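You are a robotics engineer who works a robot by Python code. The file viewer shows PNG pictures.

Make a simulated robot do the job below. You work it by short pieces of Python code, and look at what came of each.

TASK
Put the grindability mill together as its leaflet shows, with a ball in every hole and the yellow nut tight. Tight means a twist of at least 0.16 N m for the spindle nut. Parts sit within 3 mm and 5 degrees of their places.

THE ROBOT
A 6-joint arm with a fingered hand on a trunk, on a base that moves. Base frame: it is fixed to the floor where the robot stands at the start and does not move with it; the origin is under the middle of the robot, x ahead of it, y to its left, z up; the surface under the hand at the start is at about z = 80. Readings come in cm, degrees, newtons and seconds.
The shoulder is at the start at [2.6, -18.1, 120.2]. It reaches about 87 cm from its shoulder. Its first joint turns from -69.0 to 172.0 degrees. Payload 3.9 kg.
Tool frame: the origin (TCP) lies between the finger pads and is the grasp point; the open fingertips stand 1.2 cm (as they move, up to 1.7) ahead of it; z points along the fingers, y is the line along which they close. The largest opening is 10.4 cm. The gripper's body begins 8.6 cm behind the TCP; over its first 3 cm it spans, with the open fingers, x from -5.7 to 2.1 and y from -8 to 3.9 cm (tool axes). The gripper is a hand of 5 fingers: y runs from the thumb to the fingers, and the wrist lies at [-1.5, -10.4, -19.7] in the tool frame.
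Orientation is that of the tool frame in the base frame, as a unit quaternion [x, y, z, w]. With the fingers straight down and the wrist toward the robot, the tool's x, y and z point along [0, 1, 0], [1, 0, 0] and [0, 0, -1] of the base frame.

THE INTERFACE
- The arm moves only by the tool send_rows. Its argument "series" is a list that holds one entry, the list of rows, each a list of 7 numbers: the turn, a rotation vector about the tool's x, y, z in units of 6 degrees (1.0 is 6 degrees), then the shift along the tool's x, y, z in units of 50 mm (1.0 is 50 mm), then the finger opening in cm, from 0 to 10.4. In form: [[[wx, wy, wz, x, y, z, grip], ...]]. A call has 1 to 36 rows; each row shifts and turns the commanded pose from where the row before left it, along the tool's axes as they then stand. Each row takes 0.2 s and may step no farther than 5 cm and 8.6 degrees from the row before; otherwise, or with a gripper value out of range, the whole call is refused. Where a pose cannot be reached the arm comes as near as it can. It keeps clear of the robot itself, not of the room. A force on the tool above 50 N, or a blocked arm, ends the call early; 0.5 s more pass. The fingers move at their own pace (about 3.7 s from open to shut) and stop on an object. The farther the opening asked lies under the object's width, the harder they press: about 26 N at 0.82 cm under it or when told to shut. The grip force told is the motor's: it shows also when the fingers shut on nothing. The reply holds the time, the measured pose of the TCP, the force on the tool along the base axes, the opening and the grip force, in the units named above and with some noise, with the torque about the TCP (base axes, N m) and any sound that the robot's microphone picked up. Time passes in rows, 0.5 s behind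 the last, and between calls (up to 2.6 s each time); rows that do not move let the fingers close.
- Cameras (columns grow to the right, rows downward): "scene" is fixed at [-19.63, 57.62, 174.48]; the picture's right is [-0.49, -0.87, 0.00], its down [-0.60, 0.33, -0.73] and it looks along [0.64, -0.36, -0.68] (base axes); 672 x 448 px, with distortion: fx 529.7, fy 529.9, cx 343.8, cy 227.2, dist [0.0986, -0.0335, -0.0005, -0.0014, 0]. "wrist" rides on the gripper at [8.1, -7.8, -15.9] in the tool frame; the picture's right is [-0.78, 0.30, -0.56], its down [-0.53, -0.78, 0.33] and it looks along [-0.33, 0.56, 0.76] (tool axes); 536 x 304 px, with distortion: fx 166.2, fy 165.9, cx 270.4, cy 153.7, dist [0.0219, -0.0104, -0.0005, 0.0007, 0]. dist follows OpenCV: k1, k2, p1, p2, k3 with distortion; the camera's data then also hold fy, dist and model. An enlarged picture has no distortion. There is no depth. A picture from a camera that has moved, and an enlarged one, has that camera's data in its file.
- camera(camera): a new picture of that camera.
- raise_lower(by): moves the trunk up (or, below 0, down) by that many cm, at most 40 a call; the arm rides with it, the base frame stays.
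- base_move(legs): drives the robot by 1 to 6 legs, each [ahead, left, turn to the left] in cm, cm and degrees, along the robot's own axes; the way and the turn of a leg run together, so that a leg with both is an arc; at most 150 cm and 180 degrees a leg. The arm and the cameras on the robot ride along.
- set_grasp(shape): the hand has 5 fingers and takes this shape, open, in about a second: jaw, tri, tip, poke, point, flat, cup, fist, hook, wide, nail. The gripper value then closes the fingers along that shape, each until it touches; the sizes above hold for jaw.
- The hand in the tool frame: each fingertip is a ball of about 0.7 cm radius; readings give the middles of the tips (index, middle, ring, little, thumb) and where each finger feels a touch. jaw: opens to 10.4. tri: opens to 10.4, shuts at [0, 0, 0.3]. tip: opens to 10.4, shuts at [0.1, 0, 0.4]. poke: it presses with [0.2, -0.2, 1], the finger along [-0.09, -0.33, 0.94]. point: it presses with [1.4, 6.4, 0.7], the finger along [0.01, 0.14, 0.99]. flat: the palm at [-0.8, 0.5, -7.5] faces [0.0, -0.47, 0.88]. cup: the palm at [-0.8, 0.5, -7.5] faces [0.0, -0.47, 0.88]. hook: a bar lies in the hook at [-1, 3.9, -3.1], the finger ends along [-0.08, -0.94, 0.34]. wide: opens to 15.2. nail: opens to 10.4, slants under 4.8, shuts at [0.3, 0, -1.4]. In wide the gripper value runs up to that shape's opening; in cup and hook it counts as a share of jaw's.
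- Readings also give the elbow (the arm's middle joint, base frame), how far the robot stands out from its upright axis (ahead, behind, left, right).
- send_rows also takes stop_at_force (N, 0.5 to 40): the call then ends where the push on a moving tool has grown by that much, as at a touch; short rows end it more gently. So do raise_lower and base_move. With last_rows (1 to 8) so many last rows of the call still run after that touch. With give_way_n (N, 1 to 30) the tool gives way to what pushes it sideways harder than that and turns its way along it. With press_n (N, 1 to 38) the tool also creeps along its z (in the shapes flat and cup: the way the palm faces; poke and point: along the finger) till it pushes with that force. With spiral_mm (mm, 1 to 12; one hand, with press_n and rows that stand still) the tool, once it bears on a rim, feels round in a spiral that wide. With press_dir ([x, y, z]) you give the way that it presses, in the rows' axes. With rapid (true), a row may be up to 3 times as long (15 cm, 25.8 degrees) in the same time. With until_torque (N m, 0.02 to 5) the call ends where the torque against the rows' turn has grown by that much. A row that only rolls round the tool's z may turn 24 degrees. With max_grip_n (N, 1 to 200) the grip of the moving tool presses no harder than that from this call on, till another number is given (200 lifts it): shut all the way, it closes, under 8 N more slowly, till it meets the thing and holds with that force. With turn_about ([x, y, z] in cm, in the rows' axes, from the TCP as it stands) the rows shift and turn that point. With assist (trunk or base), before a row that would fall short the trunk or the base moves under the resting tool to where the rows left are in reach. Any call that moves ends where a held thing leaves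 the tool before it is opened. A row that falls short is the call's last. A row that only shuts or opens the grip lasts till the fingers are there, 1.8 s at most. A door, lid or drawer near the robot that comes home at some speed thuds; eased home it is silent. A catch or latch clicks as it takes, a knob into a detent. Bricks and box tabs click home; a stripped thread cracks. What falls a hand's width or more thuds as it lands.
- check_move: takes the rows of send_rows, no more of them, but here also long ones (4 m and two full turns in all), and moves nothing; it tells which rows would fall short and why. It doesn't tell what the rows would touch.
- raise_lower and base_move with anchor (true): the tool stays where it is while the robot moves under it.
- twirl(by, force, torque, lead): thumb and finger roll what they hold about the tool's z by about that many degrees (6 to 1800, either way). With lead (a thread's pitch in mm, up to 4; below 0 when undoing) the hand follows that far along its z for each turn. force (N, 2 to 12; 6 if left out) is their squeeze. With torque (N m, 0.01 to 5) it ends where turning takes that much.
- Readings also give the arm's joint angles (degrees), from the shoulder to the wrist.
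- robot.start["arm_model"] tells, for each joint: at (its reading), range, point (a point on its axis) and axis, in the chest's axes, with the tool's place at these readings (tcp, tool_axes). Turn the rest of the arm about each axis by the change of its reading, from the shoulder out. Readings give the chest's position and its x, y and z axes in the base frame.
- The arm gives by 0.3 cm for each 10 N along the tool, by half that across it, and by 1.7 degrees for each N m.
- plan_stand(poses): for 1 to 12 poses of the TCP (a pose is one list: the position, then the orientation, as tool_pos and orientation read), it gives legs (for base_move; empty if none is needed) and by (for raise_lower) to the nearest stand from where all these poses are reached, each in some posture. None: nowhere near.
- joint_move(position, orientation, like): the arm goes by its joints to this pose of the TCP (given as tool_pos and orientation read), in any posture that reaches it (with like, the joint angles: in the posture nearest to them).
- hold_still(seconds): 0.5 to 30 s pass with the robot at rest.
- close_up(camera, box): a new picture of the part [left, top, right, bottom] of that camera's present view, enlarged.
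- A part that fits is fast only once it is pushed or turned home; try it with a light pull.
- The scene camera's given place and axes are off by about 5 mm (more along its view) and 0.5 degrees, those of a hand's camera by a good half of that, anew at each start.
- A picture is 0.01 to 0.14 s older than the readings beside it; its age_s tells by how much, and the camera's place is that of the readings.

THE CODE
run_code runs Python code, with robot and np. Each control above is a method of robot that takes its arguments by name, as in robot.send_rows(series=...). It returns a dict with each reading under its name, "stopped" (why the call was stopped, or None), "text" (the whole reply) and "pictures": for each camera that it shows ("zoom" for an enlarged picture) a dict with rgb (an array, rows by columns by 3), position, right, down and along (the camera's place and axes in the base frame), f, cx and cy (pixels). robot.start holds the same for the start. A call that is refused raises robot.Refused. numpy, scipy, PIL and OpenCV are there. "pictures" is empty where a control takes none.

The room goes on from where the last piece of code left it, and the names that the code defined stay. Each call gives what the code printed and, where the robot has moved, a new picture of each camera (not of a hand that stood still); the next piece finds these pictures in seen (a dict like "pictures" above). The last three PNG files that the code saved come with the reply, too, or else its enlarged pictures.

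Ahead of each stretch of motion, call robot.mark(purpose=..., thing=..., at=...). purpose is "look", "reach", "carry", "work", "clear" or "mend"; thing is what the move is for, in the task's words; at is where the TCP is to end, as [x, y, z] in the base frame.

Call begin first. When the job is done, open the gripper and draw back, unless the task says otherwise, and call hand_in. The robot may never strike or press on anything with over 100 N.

Request:
begin()

```text
The code runs in /workdir/runs/start0.
clock: 0.0
tool_pos: [59.38, -14.59, 112.6]
orientation: [0.707, 0.707, 0.0, 0.0]
wrist_force: [0.1, 0.1, -0.6]
ft_torque: [0.0, 0.0, 0.0]
finger_gap: 10.35
grasp_force: 0.0
shape: jaw
fingertips: [[0.62, 5.83, 0.31], [-1.12, 5.92, 0.51], [-2.89, 5.89, -0.08], [-4.27, 5.73, -1.93], [0.02, -5.86, 0.18]]
joint angles: [64.1, -13.7, 0.0, 92.0, -14.0, -115.3, -0.6]
elbow: [32.28, -10.18, 106.83]
trunk travel left (down, up): [-30.7, 15.0]
robot x, y, heading: [-0.27, -0.2, -0.2]
stands out: [66.9, 28.4, 28.4, 28.4]
chest position: [-1.11, -0.09, 120.34]
chest axes: [[0.9981, 0.0001, -0.0624], [0.0, 1.0, 0.0014], [0.0624, -0.0014, 0.9981]]
at 0 s; pictures: scene, wrist
```

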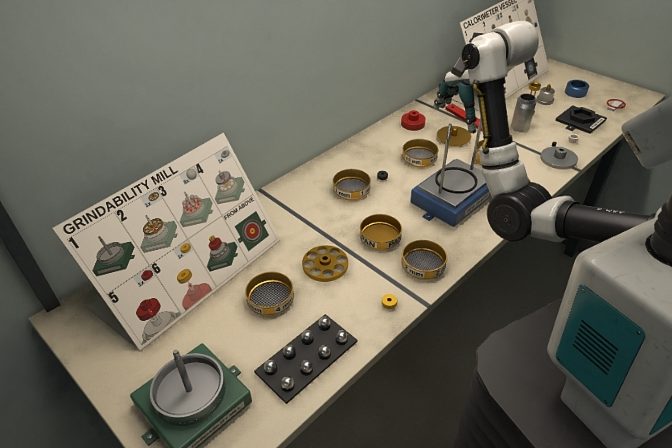

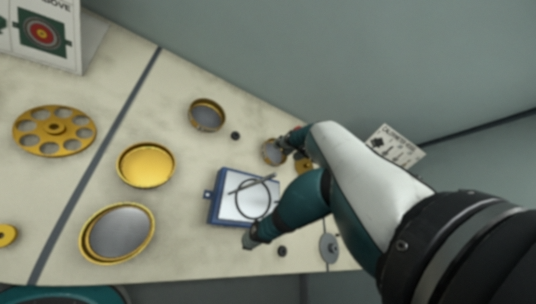

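```python
print(robot.start.keys())
print(robot.start['arm_model'])
r=robot.close_up(camera='scene',box=[50,125,290,355])
from PIL import Image
Image.fromarray(r['pictures']['zoom']['rgb']).save('a.png')
print({k:v for k,v in r['pictures']['zoom'].items() if k!='rgb'}, r['pictures']['zoom']['rgb'].shape)
r=robot.close_up(camera='scene',box=[60,170,180,290])
Image.fromarray(r['pictures']['zoom']['rgb']).save('b.png')
r=robot.close_up(camera='scene',box=[160,135,280,255])
Image.fromarray(r['pictures']['zoom']['rgb']).save('c.png')
```

```text
dict_keys(['stopped', 'text', 'clock', 'tool_pos', 'orientation', 'wrist_force', 'ft_torque', 'finger_gap', 'grasp_force', 'shape', 'fingertips', 'joint angles', 'elbow', 'trunk travel left (down, up)', 'robot x, y, heading', 'stands out', 'chest position', 'chest axes', 'pictures', 'arm_model'])
{'at': [64.06, -13.71, 0.0, 91.96, -14.01, -115.34, -0.57], 'range': [[-66.0, 170.0], [-23.0, 147.0], [0.0, 0.0], [2.0, 144.0], [-164.0, 164.0], [-115.0, 115.0], [-172.0, 172.0]], 'point': [[3.74, -10.99, 0.11], [3.74, -17.96, 0.12], [12.42, -15.61, -4.08], [33.98, -10.13, -11.2], [40.57, -9.49, -3.51], [48.87, -15.8, 15.3], [52.46, -15.82, 11.14]], 'axis': [[-0.0001, -1.0, 0.0014], [-0.4356, -0.0013, -0.9002], [0.0, 0.0, 0.0], [0.2133, -0.9717, -0.1019], [0.4054, -0.0068, 0.9141], [-0.0082, -1.0, -0.0039], [0.6526, -0.0024, -0.7577]], 'slides': [False, False, False, False, False, False, False], 'tcp': [60.58, -14.36, -3.7], 'tool_axes': [[0.0006, 1.0, -0.0026], [0.9979, -0.0004, 0.0652], [0.0652, -0.0027, -0.9979]]}
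{'position': array([-19.63,  57.62, 174.48]), 'right': array([-0.4851, -0.8745,  0.    ]), 'down': array([-0.5953,  0.3302, -0.7325]), 'along': array([ 0.6406, -0.3553, -0.6807]), 'f': 1038.5, 'cx': 659.7, 'cy': 199.1, 'age_s': 0.105} (448, 672, 3)
at 0 s; pictures: a.png, b.png, c.png
```

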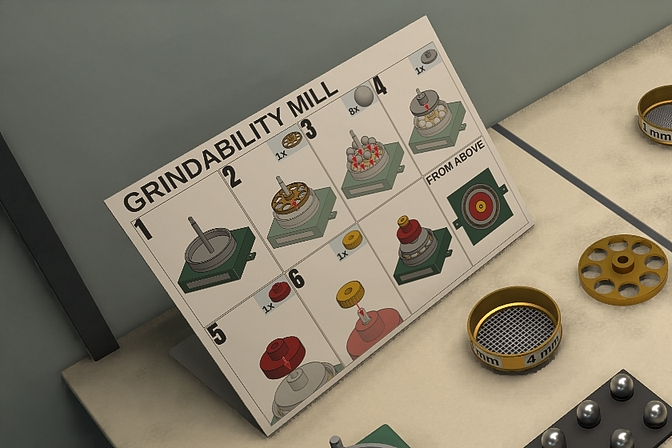

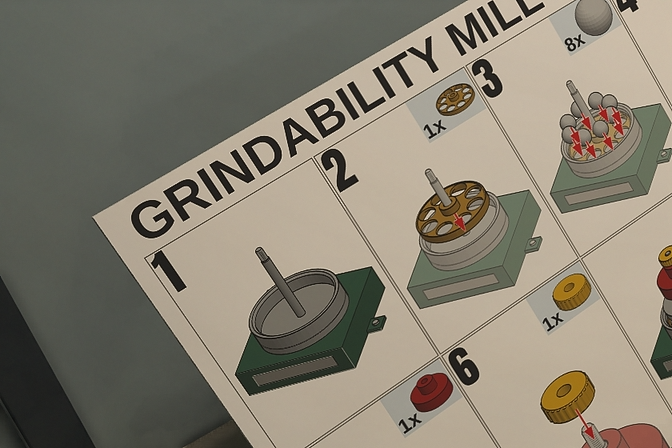

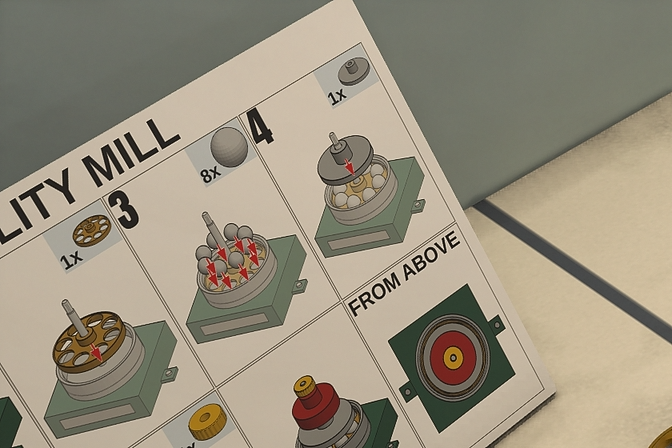

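```python
def cu(box,name,cam='scene'):
    r=robot.close_up(camera=cam,box=box)
    p=r['pictures']['zoom']
    Image.fromarray(p['rgb']).save(name)
    return p
cu([100,250,220,350],'a.png')
cu([175,205,280,300],'b.png')
cu([380,60,660,230],'c.png')
```

```text
at 0 s; pictures: a.png, b.png, c.png
```

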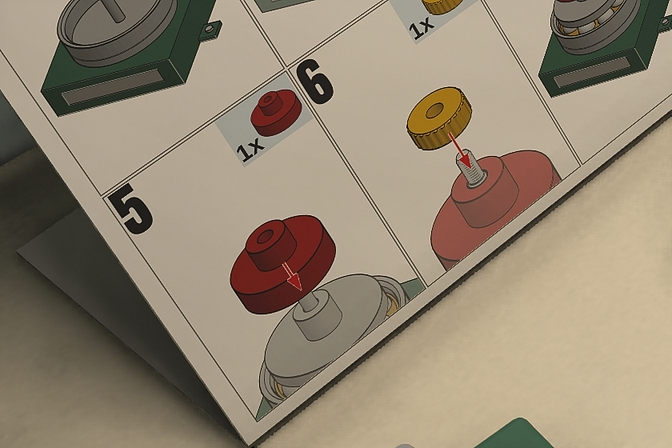

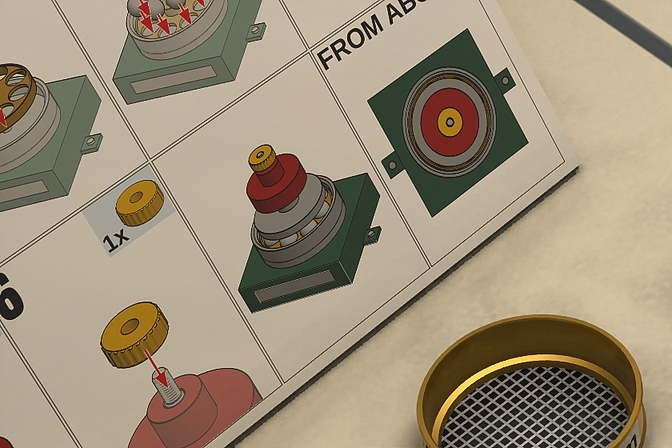

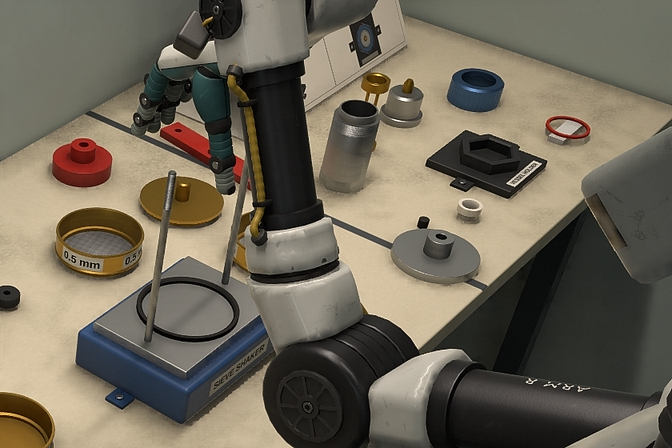

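```python
Z={}
Z['base']=cu([125,335,260,448],'a.png')
Z['balls']=cu([245,305,365,410],'b.png')
Z['cage']=cu([290,235,410,320],'c.png')
for k in Z: print(k,{a:b for a,b in Z[k].items() if a!='rgb'})
```

```text
base {'position': array([-19.63,  57.62, 174.48]), 'right': array([-0.4851, -0.8745,  0.    ]), 'down': array([-0.5953,  0.3302, -0.7325]), 'along': array([ 0.6406, -0.3553, -0.6807]), 'f': 2135.4, 'cx': 933.7, 'cy': -426.4, 'age_s': 0.105}
balls {'position': array([-19.63,  57.62, 174.48]), 'right': array([-0.4851, -0.8745,  0.    ]), 'down': array([-0.5953,  0.3302, -0.7325]), 'along': array([ 0.6406, -0.3553, -0.6807]), 'f': 2292.4, 'cx': 502.7, 'cy': -334.7, 'age_s': 0.105}
cage {'position': array([-19.63,  57.62, 174.48]), 'right': array([-0.4851, -0.8745,  0.    ]), 'down': array([-0.5953,  0.3302, -0.7325]), 'along': array([ 0.6406, -0.3553, -0.6807]), 'f': 2799.4, 'cx': 303.1, 'cy': -41.1, 'age_s': 0.105}
at 0 s; pictures: a.png, b.png, c.png
```

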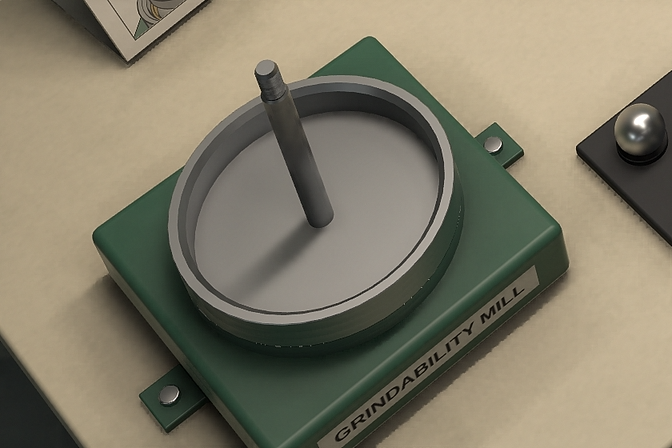

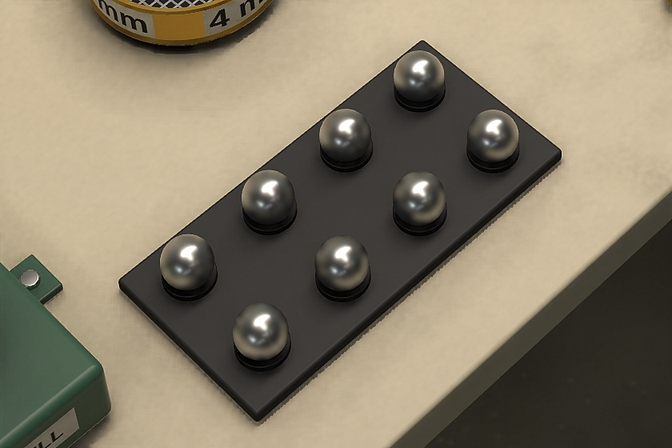

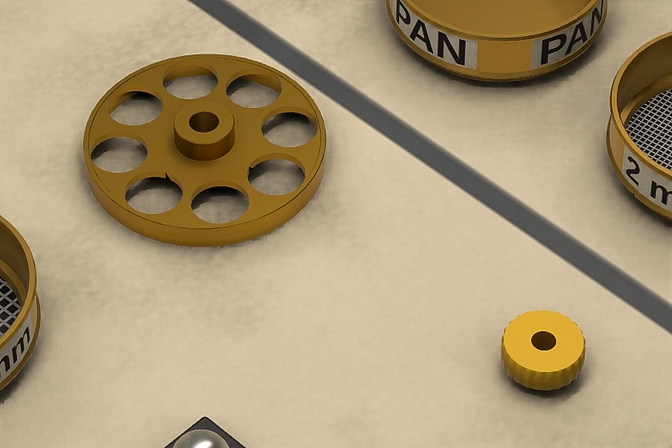

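```python
Z['ring']=cu([520,130,600,184],'a.png')
Z['weight']=cu([375,95,455,149],'b.png')
Z['nut']=cu([360,280,420,320],'c.png')
for k in Z: print(k,{a:b for a,b in Z[k].items() if a!='rgb'})
```

```text
base {'position': array([-19.63,  57.62, 174.48]), 'right': array([-0.4851, -0.8745,  0.    ]), 'down': array([-0.5953,  0.3302, -0.7325]), 'along': array([ 0.6406, -0.3553, -0.6807]), 'f': 2135.4, 'cx': 933.7, 'cy': -426.4, 'age_s': 0.105}
balls {'position': array([-19.63,  57.62, 174.48]), 'right': array([-0.4851, -0.8745,  0.    ]), 'down': array([-0.5953,  0.3302, -0.7325]), 'along': array([ 0.6406, -0.3553, -0.6807]), 'f': 2292.4, 'cx': 502.7, 'cy': -334.7, 'age_s': 0.105}
cage {'position': array([-19.63,  57.62, 174.48]), 'right': array([-0.4851, -0.8745,  0.    ]), 'down': array([-0.5953,  0.3302, -0.7325]), 'along': array([ 0.6406, -0.3553, -0.6807]), 'f': 2799.4, 'cx': 303.1, 'cy': -41.1, 'age_s': 0.105}
ring {'position': array([-19.63,  57.62, 174.48]), 'right': array([-0.4851, -0.8745,  0.    ]), 'down': array([-0.5953,  0.3302, -0.7325]), 'along': array([ 0.6406, -0.3553, -0.6807]), 'f': 4427.2, 'cx': -1442.3, 'cy': 801.5, 'age_s': 0.105}
weight {'position': array([-19.63,  57.62, 174.48]), 'right': array([-0.4851, -0.8745,  0.    ]), 'down': array([-0.5953,  0.3302, -0.7325]), 'along': array([ 0.6406, -0.3553, -0.6807]), 'f': 4427.2, 'cx': -256.1, 'cy': 1097.5, 'age_s': 0.105}
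nut {'position': array([-19.63,  57.62, 174.48]), 'right': array([-0.4851, -0.8745,  0.    ]), 'down': array([-0.5953,  0.3302, -0.7325]), 'along': array([ 0.6406, -0.3553, -0.6807]), 'f': 5947.4, 'cx': -181.8, 'cy': -591.1, 'age_s': 0.105}
at 0 s; pictures: a.png, b.png, c.png
```

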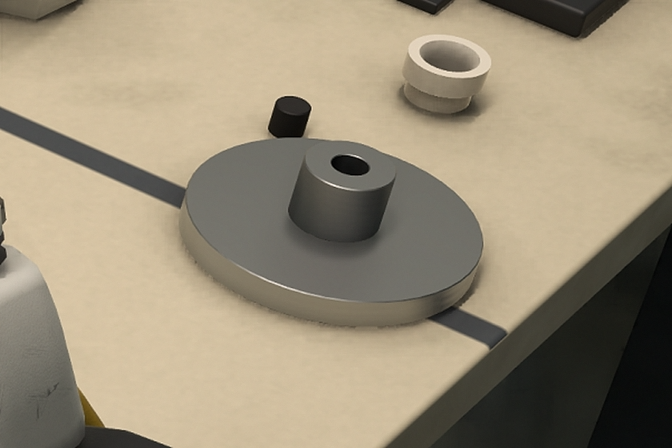

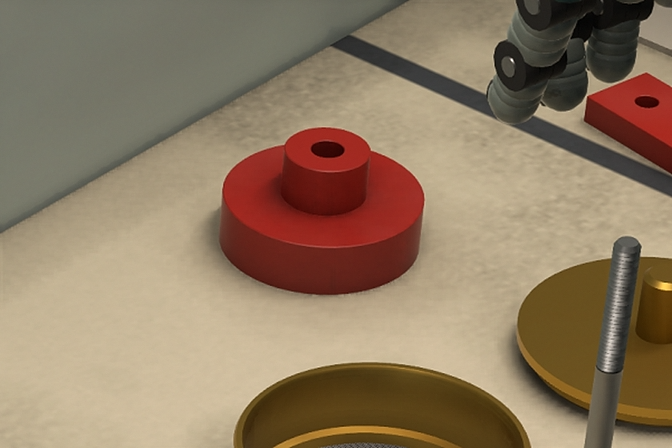

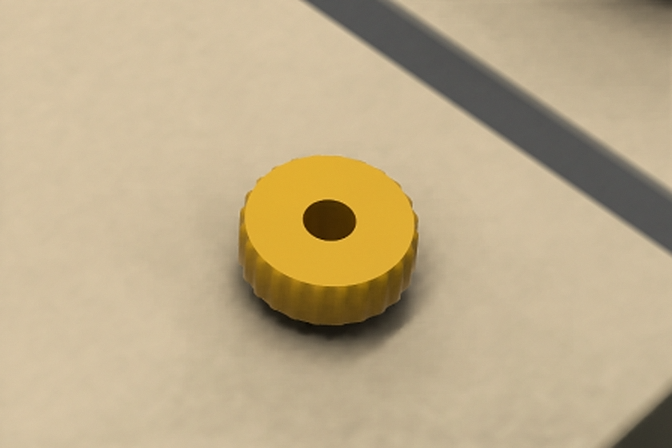

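```python
import cv2
from scipy.spatial.transform import Rotation as Rot
from scipy.optimize import least_squares
np.set_printoptions(precision=2,suppress=True,linewidth=160)
def ray(p,u,v):
    if 'dist' in p and p.get('dist') is not None:
        K=np.array([[p['f'],0,p['cx']],[0,p.get('fy',p['f']),p['cy']],[0,0,1]])
        x,y=cv2.undistortPoints(np.array([[[u,v]]],float),K,np.array(p['dist'],float))[0,0]
    else:
        x=(u-p['cx'])/p['f'];y=(v-p['cy'])/p['f']
    d=np.array(p['along'])+x*np.array(p['right'])+y*np.array(p['down'])
    return np.array(p['position'],float),d/np.linalg.norm(d)
def onz(p,u,v,z):
    o,d=ray(p,u,v);return o+d*(z-o[2])/d[2]
def proj(p,X):
    X=np.atleast_2d(X)-np.array(p['position'])
    M=np.linalg.inv(np.array([p['right'],p['down'],p['along']]).T)
    c=X@M.T
    x=c[:,0]/c[:,2];y=c[:,1]/c[:,2]
    if p.get('dist') is not None:
        k1,k2,p1,p2,k3=p['dist'];r2=x*x+y*y;k=1+k1*r2+k2*r2**2+k3*r2**3
        x,y=x*k+2*p1*x*y+p2*(r2+2*x*x),y*k+p1*(r2+2*y*y)+2*p2*x*y
    return np.c_[p['cx']+p['f']*x,p['cy']+p.get('fy',p['f'])*y]
S0=robot.start['pictures']['scene'];W0=robot.start['pictures']['wrist']
print({a:b for a,b in S0.items() if a!='rgb'});print({a:b for a,b in W0.items() if a!='rgb'})
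print('cage hub top',onz(Z['cage'],203.5,122,82.5),'cage disc',onz(Z['cage'],204,141,81))
print('nut',onz(Z['nut'],329,220,81.5))
print('ring',onz(Z['ring'],350,165,84))
print('weight',onz(Z['weight'],327,149,85))
print('spindle',onz(Z['base'],320,217,84))
for uv in [(188,260),(268,196),(345,134),(418,76),(261,331),(342,262),(419,197),(493,135)]: print(onz(Z['balls'],*uv,82.5))
print('table front edge',onz(S0,283,446,80),onz(S0,431,306,80),onz(S0,580,171,80),onz(S0,662,96,80))
print('table back edge',onz(S0,29,318,80),onz(S0,260,189,80),onz(S0,417,99,80),onz(S0,550,58,80))
print('leaflet',onz(S0,141,350,80),onz(S0,280,240,80))
```

```text
{'position': array([-19.63,  57.62, 174.48]), 'right': array([-0.49, -0.87,  0.  ]), 'down': array([-0.6 ,  0.33, -0.73]), 'along': array([ 0.64, -0.36, -0.68]), 'f': 529.7, 'cx': 343.8, 'cy': 227.2, 'fy': 529.9, 'dist': array([ 0.1 , -0.03, -0.  , -0.  ,  0.  ]), 'model': 'radial', 'age_s': 0.105}
{'position': array([ 51.47,  -6.49, 128.42]), 'right': array([ 0.3 , -0.78,  0.56]), 'down': array([-0.78, -0.53, -0.33]), 'along': array([ 0.56, -0.33, -0.76]), 'f': 166.2, 'cx': 270.4, 'cy': 153.7, 'fy': 165.9, 'dist': array([ 0.02, -0.01, -0.  ,  0.  ,  0.  ]), 'model': 'radial', 'age_s': 0.105}
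cage hub top [59.61 18.84 82.5 ] cage disc [59.82 18.75 81.  ]
nut [42.04 11.72 81.5 ]
ring [ 63.68 -61.39  84.  ]
weight [100.68 -34.84  85.  ]
spindle [40.66 57.17 84.  ]
[38.76 41.82 82.5 ]
[40.13 37.14 82.5 ]
[41.54 32.41 82.5 ]
[42.89 27.73 82.5 ]
[33.79 40.41 82.5 ]
[35.22 35.66 82.5 ]
[36.63 30.93 82.5 ]
[38.02 26.18 82.5 ]
table front edge [24.15 45.78 80.  ] [36.98  3.77 80.  ] [ 56.94 -63.24  80.  ] [  74.02 -118.88   80.  ]
table back edge [77.   81.46 80.  ] [94.67 21.34 80.  ] [114.56 -46.2   80.  ] [ 114.55 -108.04   80.  ]
leaflet [57.   63.01 80.  ] [72.98 24.85 80.  ]
at 0 s; pictures: none, as the robot has not moved
```

```python
Z['hand']=cu([410,40,530,140],'a.png')
Z['w1']=cu([0,70,150,170],'b.png','wrist')
Z['w2']=cu([200,100,400,270],'c.png','wrist')
for k in ['hand','w1','w2']: print(k,{a:b for a,b in Z[k].items() if a!='rgb'},Z[k]['rgb'].shape)
```

```text
hand {'position': array([-19.63,  57.62, 174.48]), 'right': array([-0.49, -0.87,  0.  ]), 'down': array([-0.6 ,  0.33, -0.73]), 'along': array([ 0.64, -0.36, -0.68]), 'f': 2406.0, 'cx': -230.6, 'cy': 838.8, 'age_s': 0.105} (448, 672, 3)
w1 {'position': array([ 51.47,  -6.49, 128.42]), 'right': array([ 0.3 , -0.78,  0.56]), 'down': array([-0.78, -0.53, -0.33]), 'along': array([ 0.56, -0.33, -0.76]), 'f': 491.7, 'cx': 859.3, 'cy': 256.0, 'age_s': 0.105} (306, 536, 3)
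w2 {'position': array([ 51.47,  -6.49, 128.42]), 'right': array([ 0.3 , -0.78,  0.56]), 'down': array([-0.78, -0.53, -0.33]), 'along': array([ 0.56, -0.33, -0.76]), 'f': 300.9, 'cx': 215.4, 'cy': 96.9, 'age_s': 0.105} (306, 536, 3)
at 0 s; pictures: a.png, b.png, c.png
```

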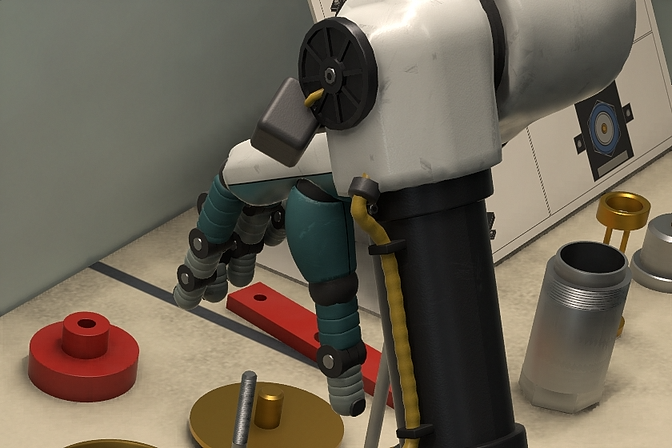

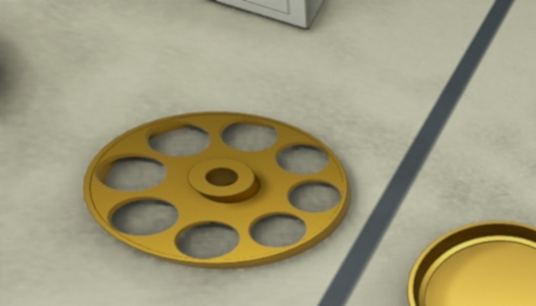

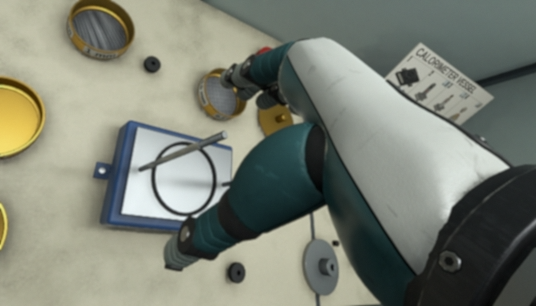

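```python
def tri(obs):
    A=np.zeros((3,3));b=np.zeros(3)
    for p,u,v in obs:
        o,d=ray(p,u,v);P=np.eye(3)-np.outer(d,d);A+=P;b+=P@o
    X=np.linalg.solve(A,b)
    res=[np.linalg.norm(np.cross(X-ray(p,u,v)[0],ray(p,u,v)[1])) for p,u,v in obs]
    return X,np.array(res)
def zoom_at(cam,X,mag=6,name=None,up=1):
    full=S0 if cam=='scene' else robot.camera(camera='wrist')['pictures']['wrist']
    u,v=proj(full,X)[0];H,W=full['rgb'].shape[:2]
    w=W/mag/2;h=H/mag/2
    u=min(max(u,w),W-w);v=min(max(v,h),H-h)
    p=robot.close_up(camera=cam,box=[float(u-w),float(v-h),float(u+w),float(v+h)])['pictures']['zoom']
    if name: save(p['rgb'],name,up)
    return p
def save(rgb,name,up=1):
    im=Image.fromarray(np.asarray(rgb).astype(np.uint8))
    if up!=1: im=im.resize((int(im.width*up),int(im.height*up)),Image.BICUBIC)
    im.save(name)
print(tri([(Z['cage'],203.5,122),(Z['w1'],222,176.5)]))
print(tri([(Z['ring'],350,165),(Z['w2'],329,266)]))
Z['wring']=zoom_at('wrist',[63.7,-61.4,83],8,'a.png',2)
Z['wnut']=zoom_at('wrist',[42,11.7,81],8,'b.png',2)
Z['sp']=zoom_at('scene',[40.66,57.17,88],6,'c.png',2)
for k in ['wring','wnut','sp']: print(k,{a:b for a,b in Z[k].items() if a!='rgb'},Z[k]['rgb'].shape)
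```

```text
(array([61.1 , 18.36, 81.13]), array([0.28, 0.28]))
(array([ 66.03, -64.94,  81.63]), array([0.26, 0.26]))
wring {'position': array([ 51.47,  -6.49, 128.42]), 'right': array([ 0.3 , -0.78,  0.56]), 'down': array([-0.78, -0.53, -0.33]), 'along': array([ 0.56, -0.33, -0.76]), 'f': 1341.3, 'cx': -201.2, 'cy': -630.5, 'age_s': 0.105} (306, 536, 3)
wnut {'position': array([ 51.47,  -6.49, 128.42]), 'right': array([ 0.3 , -0.78,  0.56]), 'down': array([-0.78, -0.53, -0.33]), 'along': array([ 0.56, -0.33, -0.76]), 'f': 1090.6, 'cx': 1864.3, 'cy': -425.1, 'age_s': 0.105} (306, 536, 3)
sp {'position': array([-19.63,  57.62, 174.48]), 'right': array([-0.49, -0.87,  0.  ]), 'down': array([-0.6 ,  0.33, -0.73]), 'along': array([ 0.64, -0.36, -0.68]), 'f': 3205.4, 'cx': 1280.6, 'cy': -672.1, 'age_s': 0.105} (448, 672, 3)
at 0 s; pictures: a.png, b.png, c.png
```

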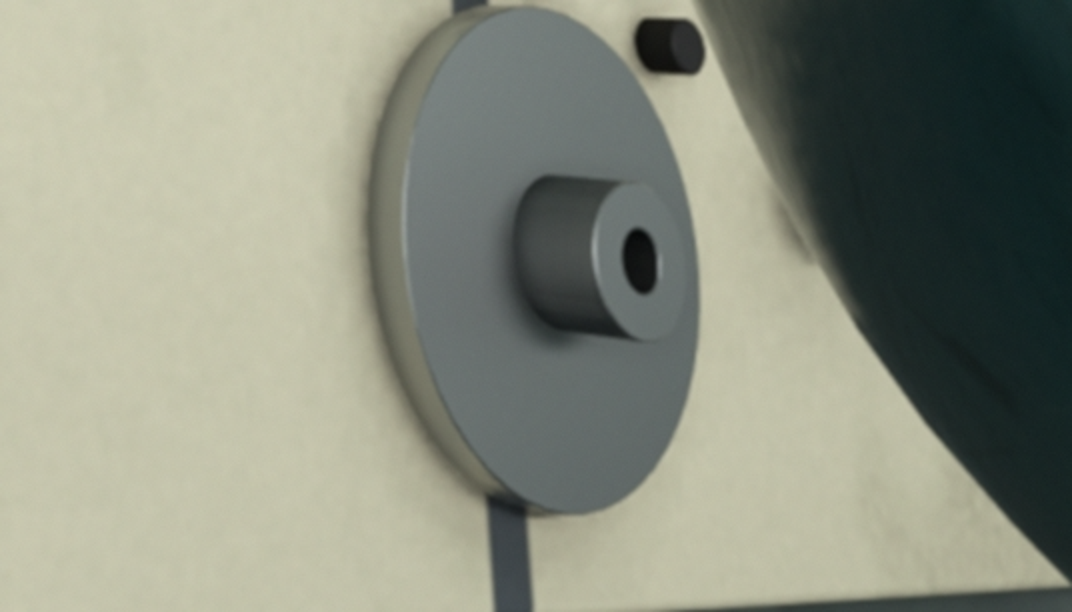

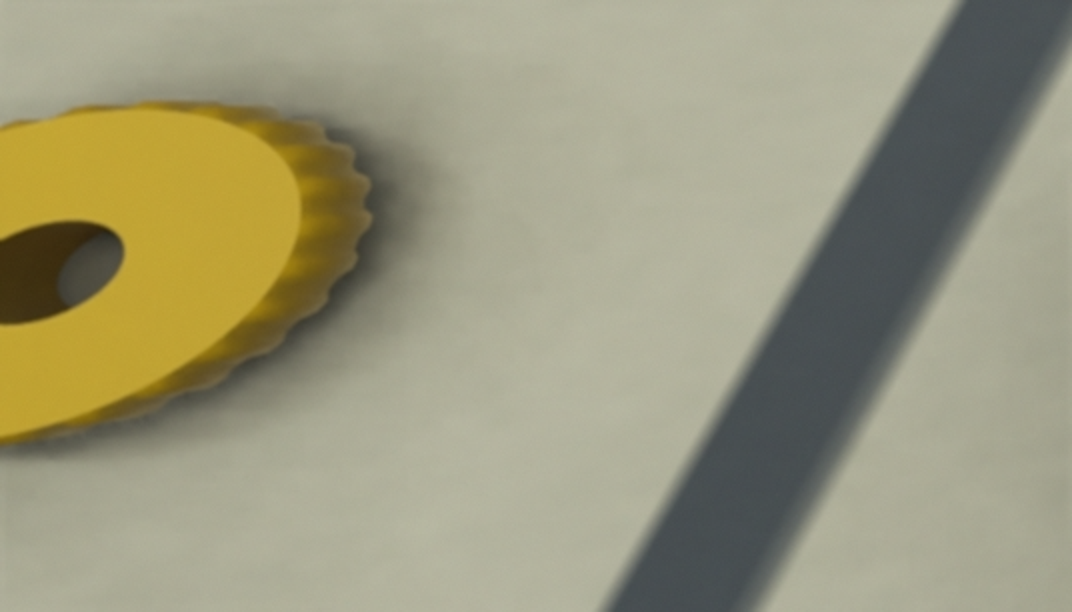

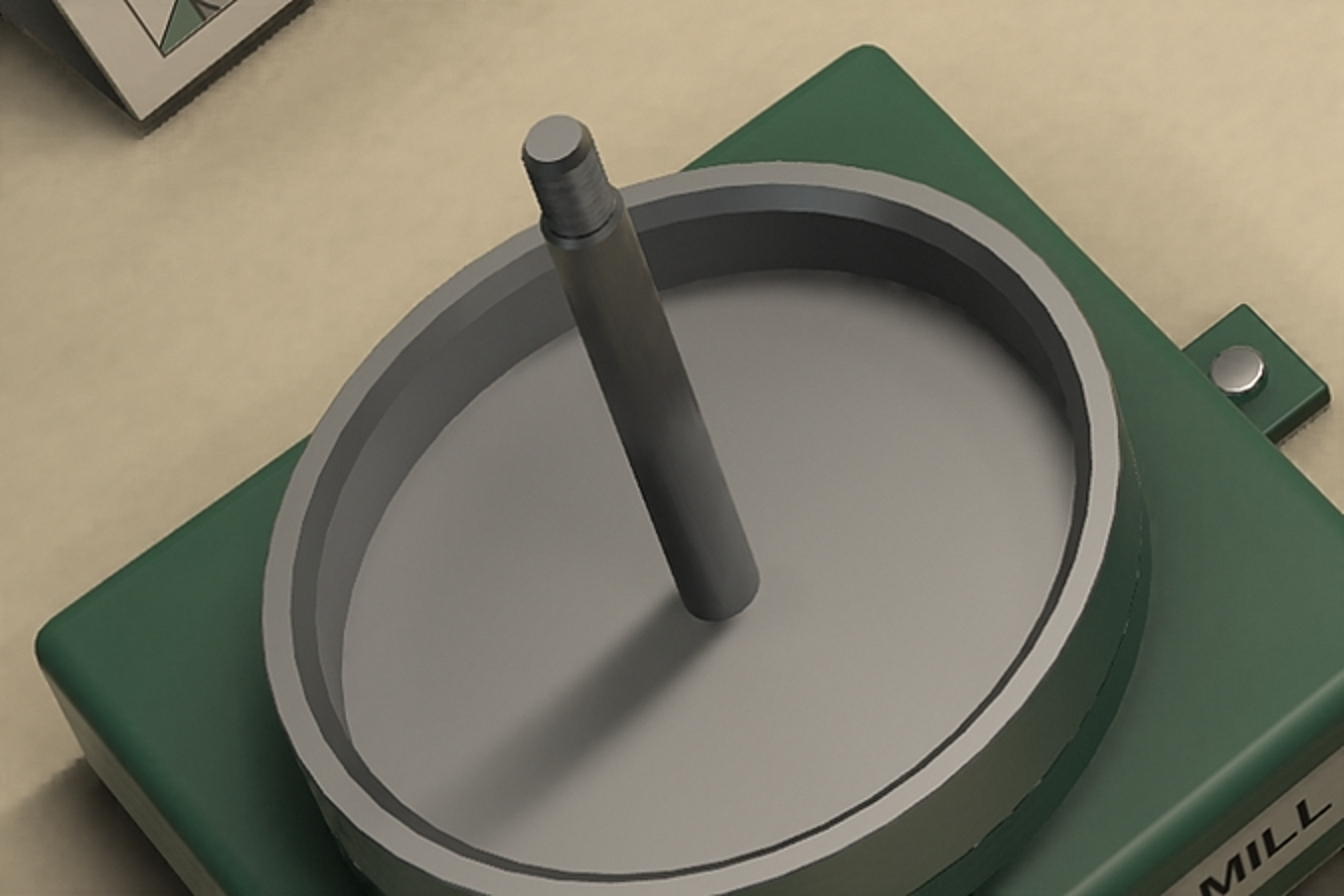

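```python
from scipy.ndimage import map_coordinates, gaussian_filter
def circ(c,r,ang,R=None):
    a=np.radians(ang);P=np.c_[r*np.cos(a),r*np.sin(a),0*a]
    if R is not None: P=P@R.T
    return np.array(c)+P
def onz_many(p,uv,z): return np.array([onz(p,u,v,z) for u,v in uv])
def edges(p,c,r,ang,w=4,R=None,minc=3):
    img=p['rgb'].astype(float)
    if '_sm' not in p: p['_sm']=np.stack([gaussian_filter(img[...,k],0.8) for k in range(3)],-1)
    img=p['_sm'];H,W=img.shape[:2]
    uv=proj(p,circ(c,r,ang,R));t=proj(p,circ(c,r,ang+0.5,R))-uv
    n=np.c_[t[:,1],-t[:,0]];n/=np.linalg.norm(n,axis=1)[:,None]
    s=np.arange(-w-1,w+1.01,0.25);out=[]
    for q,m in zip(uv,n):
        P=q+s[:,None]*m
        if P[:,0].min()<1 or P[:,1].min()<1 or P[:,0].max()>W-2 or P[:,1].max()>H-2: continue
        v=np.stack([map_coordinates(img[...,k],[P[:,1],P[:,0]],order=1) for k in range(3)],-1)
        g=np.linalg.norm(v[8:]-v[:-8],axis=1);i=g.argmax()
        if g[i]<minc or i==0 or i==len(g)-1: continue
        lo=i;hi=i
        while lo>0 and g[lo-1]>0.7*g[i]: lo-=1
        while hi<len(g)-1 and g[hi+1]>0.7*g[i]: hi+=1
        ww=g[lo:hi+1]-0.7*g[i];ss=(s[4:-4][lo:hi+1]*ww).sum()/ww.sum()
        out.append(q+ss*m)
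    return np.array(out)
def fitc(p,c,r,ang=None,ws=(6,3,2),fixr=False,minc=3):
    if ang is None: ang=np.arange(0,360,4.)
    c=np.array(c,float)
    for w in ws:
        e=edges(p,c,r,ang,w,minc=minc);P=onz_many(p,e,c[2])[:,:2]
        px=np.linalg.norm(c-p['position'])/p['f']
        f=lambda x:np.linalg.norm(P-x[:2],axis=1)-(r if fixr else x[2])
        s=least_squares(f,[c[0],c[1],r],loss='cauchy',f_scale=0.6*px)
        c[:2]=s.x[:2]; r=r if fixr else s.x[2]
    res=f(s.x);ok=np.abs(res)<1.5*px
    return dict(c=c,r=r,e=e[ok],uv=proj(p,c)[0],n=ok.sum(),rms=res[ok].std())
def overlay(p,name,circles=(),pts=(),up=2,px=(),lines=()):
    im=cv2.resize(p['rgb'].astype(np.uint8),None,fx=up,fy=up,interpolation=cv2.INTER_CUBIC).copy()
    T=lambda uv:((uv+0.5)*up-0.5)
    for cc in circles:
        uv=T(proj(p,circ(cc[0],cc[1],np.arange(0,361,3.),cc[2] if len(cc)>2 else None)))
        cv2.polylines(im,[np.round(uv*16).astype(np.int32)],False,(0,255,255),1,cv2.LINE_AA,4)
    for L in lines:
        uv=T(proj(p,np.array(L)));cv2.polylines(im,[np.round(uv*16).astype(np.int32)],False,(0,255,0),1,cv2.LINE_AA,4)
    for X in pts:
        uv=T(proj(p,X)[0]);cv2.drawMarker(im,tuple(np.round(uv).astype(int).tolist()),(255,0,255),cv2.MARKER_CROSS,12,1)
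    for uv in px:
        cv2.circle(im,tuple(np.round(T(np.array(uv))).astype(int).tolist()),1,(255,0,0),-1)
    Image.fromarray(im).save(name)
    return im
Z['cage6']=zoom_at('scene',[59.8,18.75,81],8)
p=Z['cage6']
F={}
F['cage_hole']=fitc(p,onz(Z['cage'],203.5,122,82.3),0.63)
F['cage_hub']=fitc(p,onz(Z['cage'],203.5,122,82.3),1.35)
F['cage_disc']=fitc(p,onz(Z['cage'],205,140,81.1),5.5)
for k in F: print(k,F[k]['c'],F[k]['r'],F[k]['n'],F[k]['rms'])
overlay(p,'a.png',[(F[k]['c'],F[k]['r']) for k in F]);save(p['rgb'],'b.png',2)
```

```text
cage_hole [59.8  18.74 82.3 ] 0.6677651318673095 90 0.00844930600308642
cage_hub [59.76 18.77 82.3 ] 1.3400057341942062 64 0.014873938260161123
cage_disc [59.85 18.66 81.1 ] 5.523862346043217 63 0.01510333946729732
at 0 s; pictures: a.png, b.png
```

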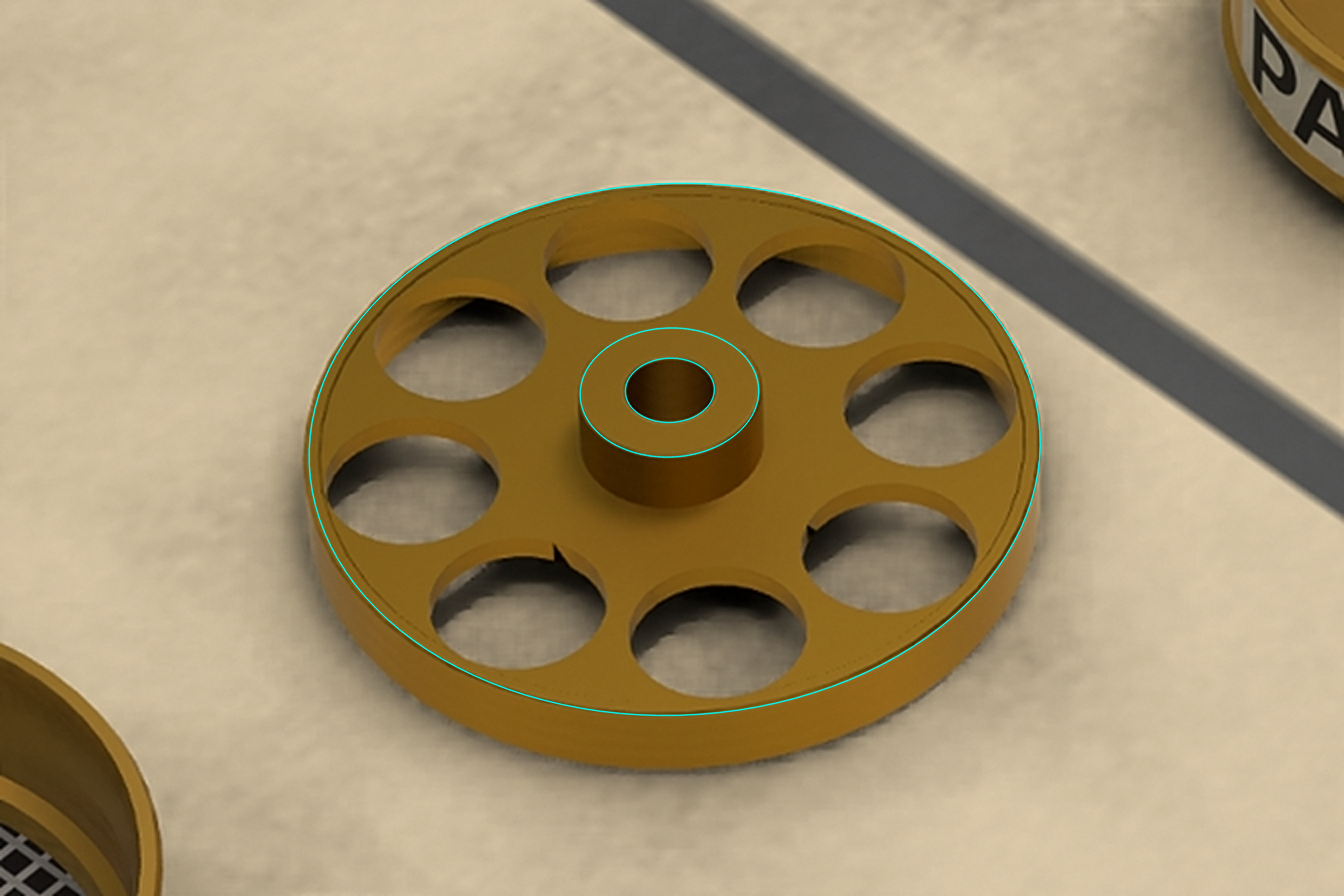

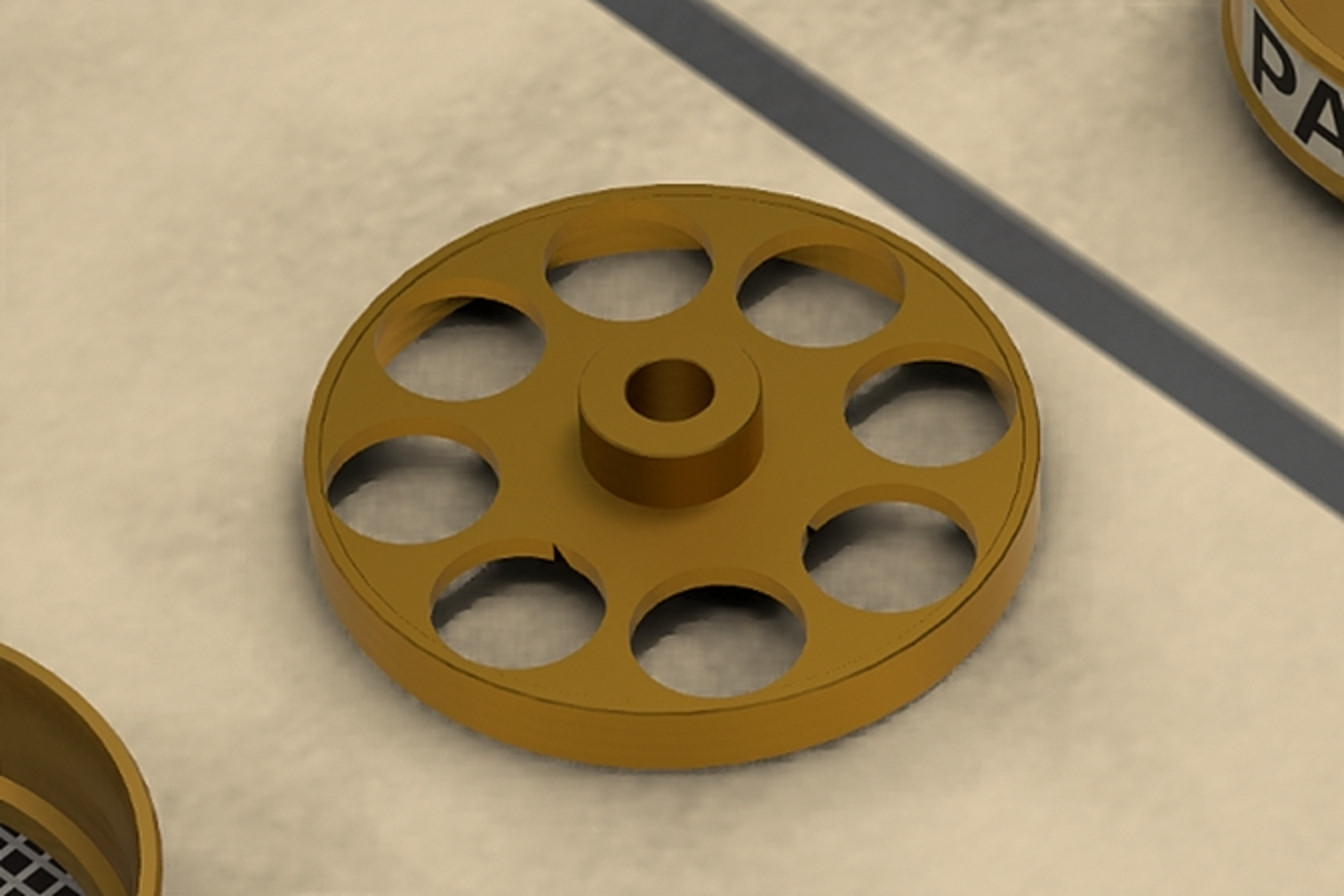

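```python
def zfor(p,uv,xy):
    o,d=ray(p,*uv);t=((np.array(xy)-o[:2])@d[:2])/(d[:2]@d[:2]);X=o+t*d
    return X[2],np.linalg.norm(X[:2]-xy)
def show(k): print(k,F[k]['c'],'r %.3f'%F[k]['r'],F[k]['n'],'%.3f'%F[k]['rms'])
h=lambda u,v:((u+.5)/2-.5,(v+.5)/2-.5)
p=Z['sp']
F['sp_top']=fitc(p,onz(p,*h(553.5,138),93.5),0.38,ws=(2,2));show('sp_top')
F['rim_o']=fitc(p,onz(p,*h(690,520),86.3),6.4,ws=(8,6,3,2));show('rim_o')
F['rim_i']=fitc(p,F['rim_o']['c'],F['rim_o']['r']-0.42,ws=(3,2));show('rim_i')
xy=F['rim_o']['c'][:2]
print('top z',zfor(p,F['sp_top']['uv'],xy),'shoulder',zfor(p,h(582,208),xy),'foot',zfor(p,h(719,586),xy))
zf=zfor(p,h(719,586),xy)[0];zt=zfor(p,F['sp_top']['uv'],xy)[0]
overlay(p,'a.png',[(F[k]['c'],F[k]['r']) for k in ['sp_top','rim_o','rim_i']]+[([*xy,zf],0.6),([*xy,zf],5.75),([*xy,zt-0.15],0.5),([*xy,zt-1.6],0.6)])
p=Z['ring']
F['ring_hole']=fitc(p,onz(p,350,165,83),0.67);show('ring_hole')
F['ring_hub']=fitc(p,F['ring_hole']['c'],1.55,ws=(3,2));show('ring_hub')
F['ring_disc']=fitc(p,onz(p,334,219,80.5),5.1);show('ring_disc');print(zfor(p,F['ring_disc']['uv'],F['ring_hole']['c'][:2]))
overlay(p,'b.png',[(F[k]['c'],F[k]['r']) for k in ['ring_hole','ring_hub','ring_disc']]+[(F['ring_disc']['c']-[0,0,1.2],F['ring_disc']['r'])])
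p=Z['weight']
F['w_hole']=fitc(p,onz(p,327,149,84),0.67);show('w_hole')
F['w_hub']=fitc(p,F['w_hole']['c'],1.65,ws=(3,2));show('w_hub')
F['w_disc']=fitc(p,onz(p,323,193,82),3.9);show('w_disc');print(zfor(p,F['w_disc']['uv'],F['w_hole']['c'][:2]))
overlay(p,'c.png',[(F[k]['c'],F[k]['r']) for k in ['w_hole','w_hub','w_disc']]+[(F['w_disc']['c']-[0,0,2.4],F['w_disc']['r'])])
p=Z['nut']
F['n_hole']=fitc(p,onz(p,329,220,81),0.55);show('n_hole')
F['n_top']=fitc(p,F['n_hole']['c'],1.7);show('n_top')
```

```text
sp_top [42.78 57.14 93.5 ] r 0.411 84 0.010
rim_o [40.5  57.15 86.3 ] r 6.435 78 0.016
rim_i [40.5  57.15 86.3 ] r 6.015 89 0.014
top z (np.float64(96.45987770931787), np.float64(0.013205084034359287)) shoulder (np.float64(94.65900122627666), np.float64(0.024495492769302046)) foot (np.float64(84.2961460816503), np.float64(0.016206269640980882))
ring_hole [ 64.62 -62.7   83.  ] r 0.649 90 0.019
ring_hub [ 64.62 -62.7   83.  ] r 1.566 66 0.022
ring_disc [ 64.81 -63.02  80.5 ] r 5.123 69 0.029
(np.float64(80.73850929359047), np.float64(0.022658094367325098))
w_hole [102.02 -35.88  84.  ] r 0.639 90 0.014
w_hub [102.   -35.87  84.  ] r 1.672 89 0.018
w_disc [102.01 -35.89  82.  ] r 3.938 75 0.018
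(np.float64(82.0016216503492), np.float64(0.018110481698457987))
n_hole [42.38 11.47 81.  ] r 0.533 90 0.002
n_top [42.38 11.47 81.  ] r 1.700 81 0.008
at 0 s; pictures: a.png, b.png, c.png
```

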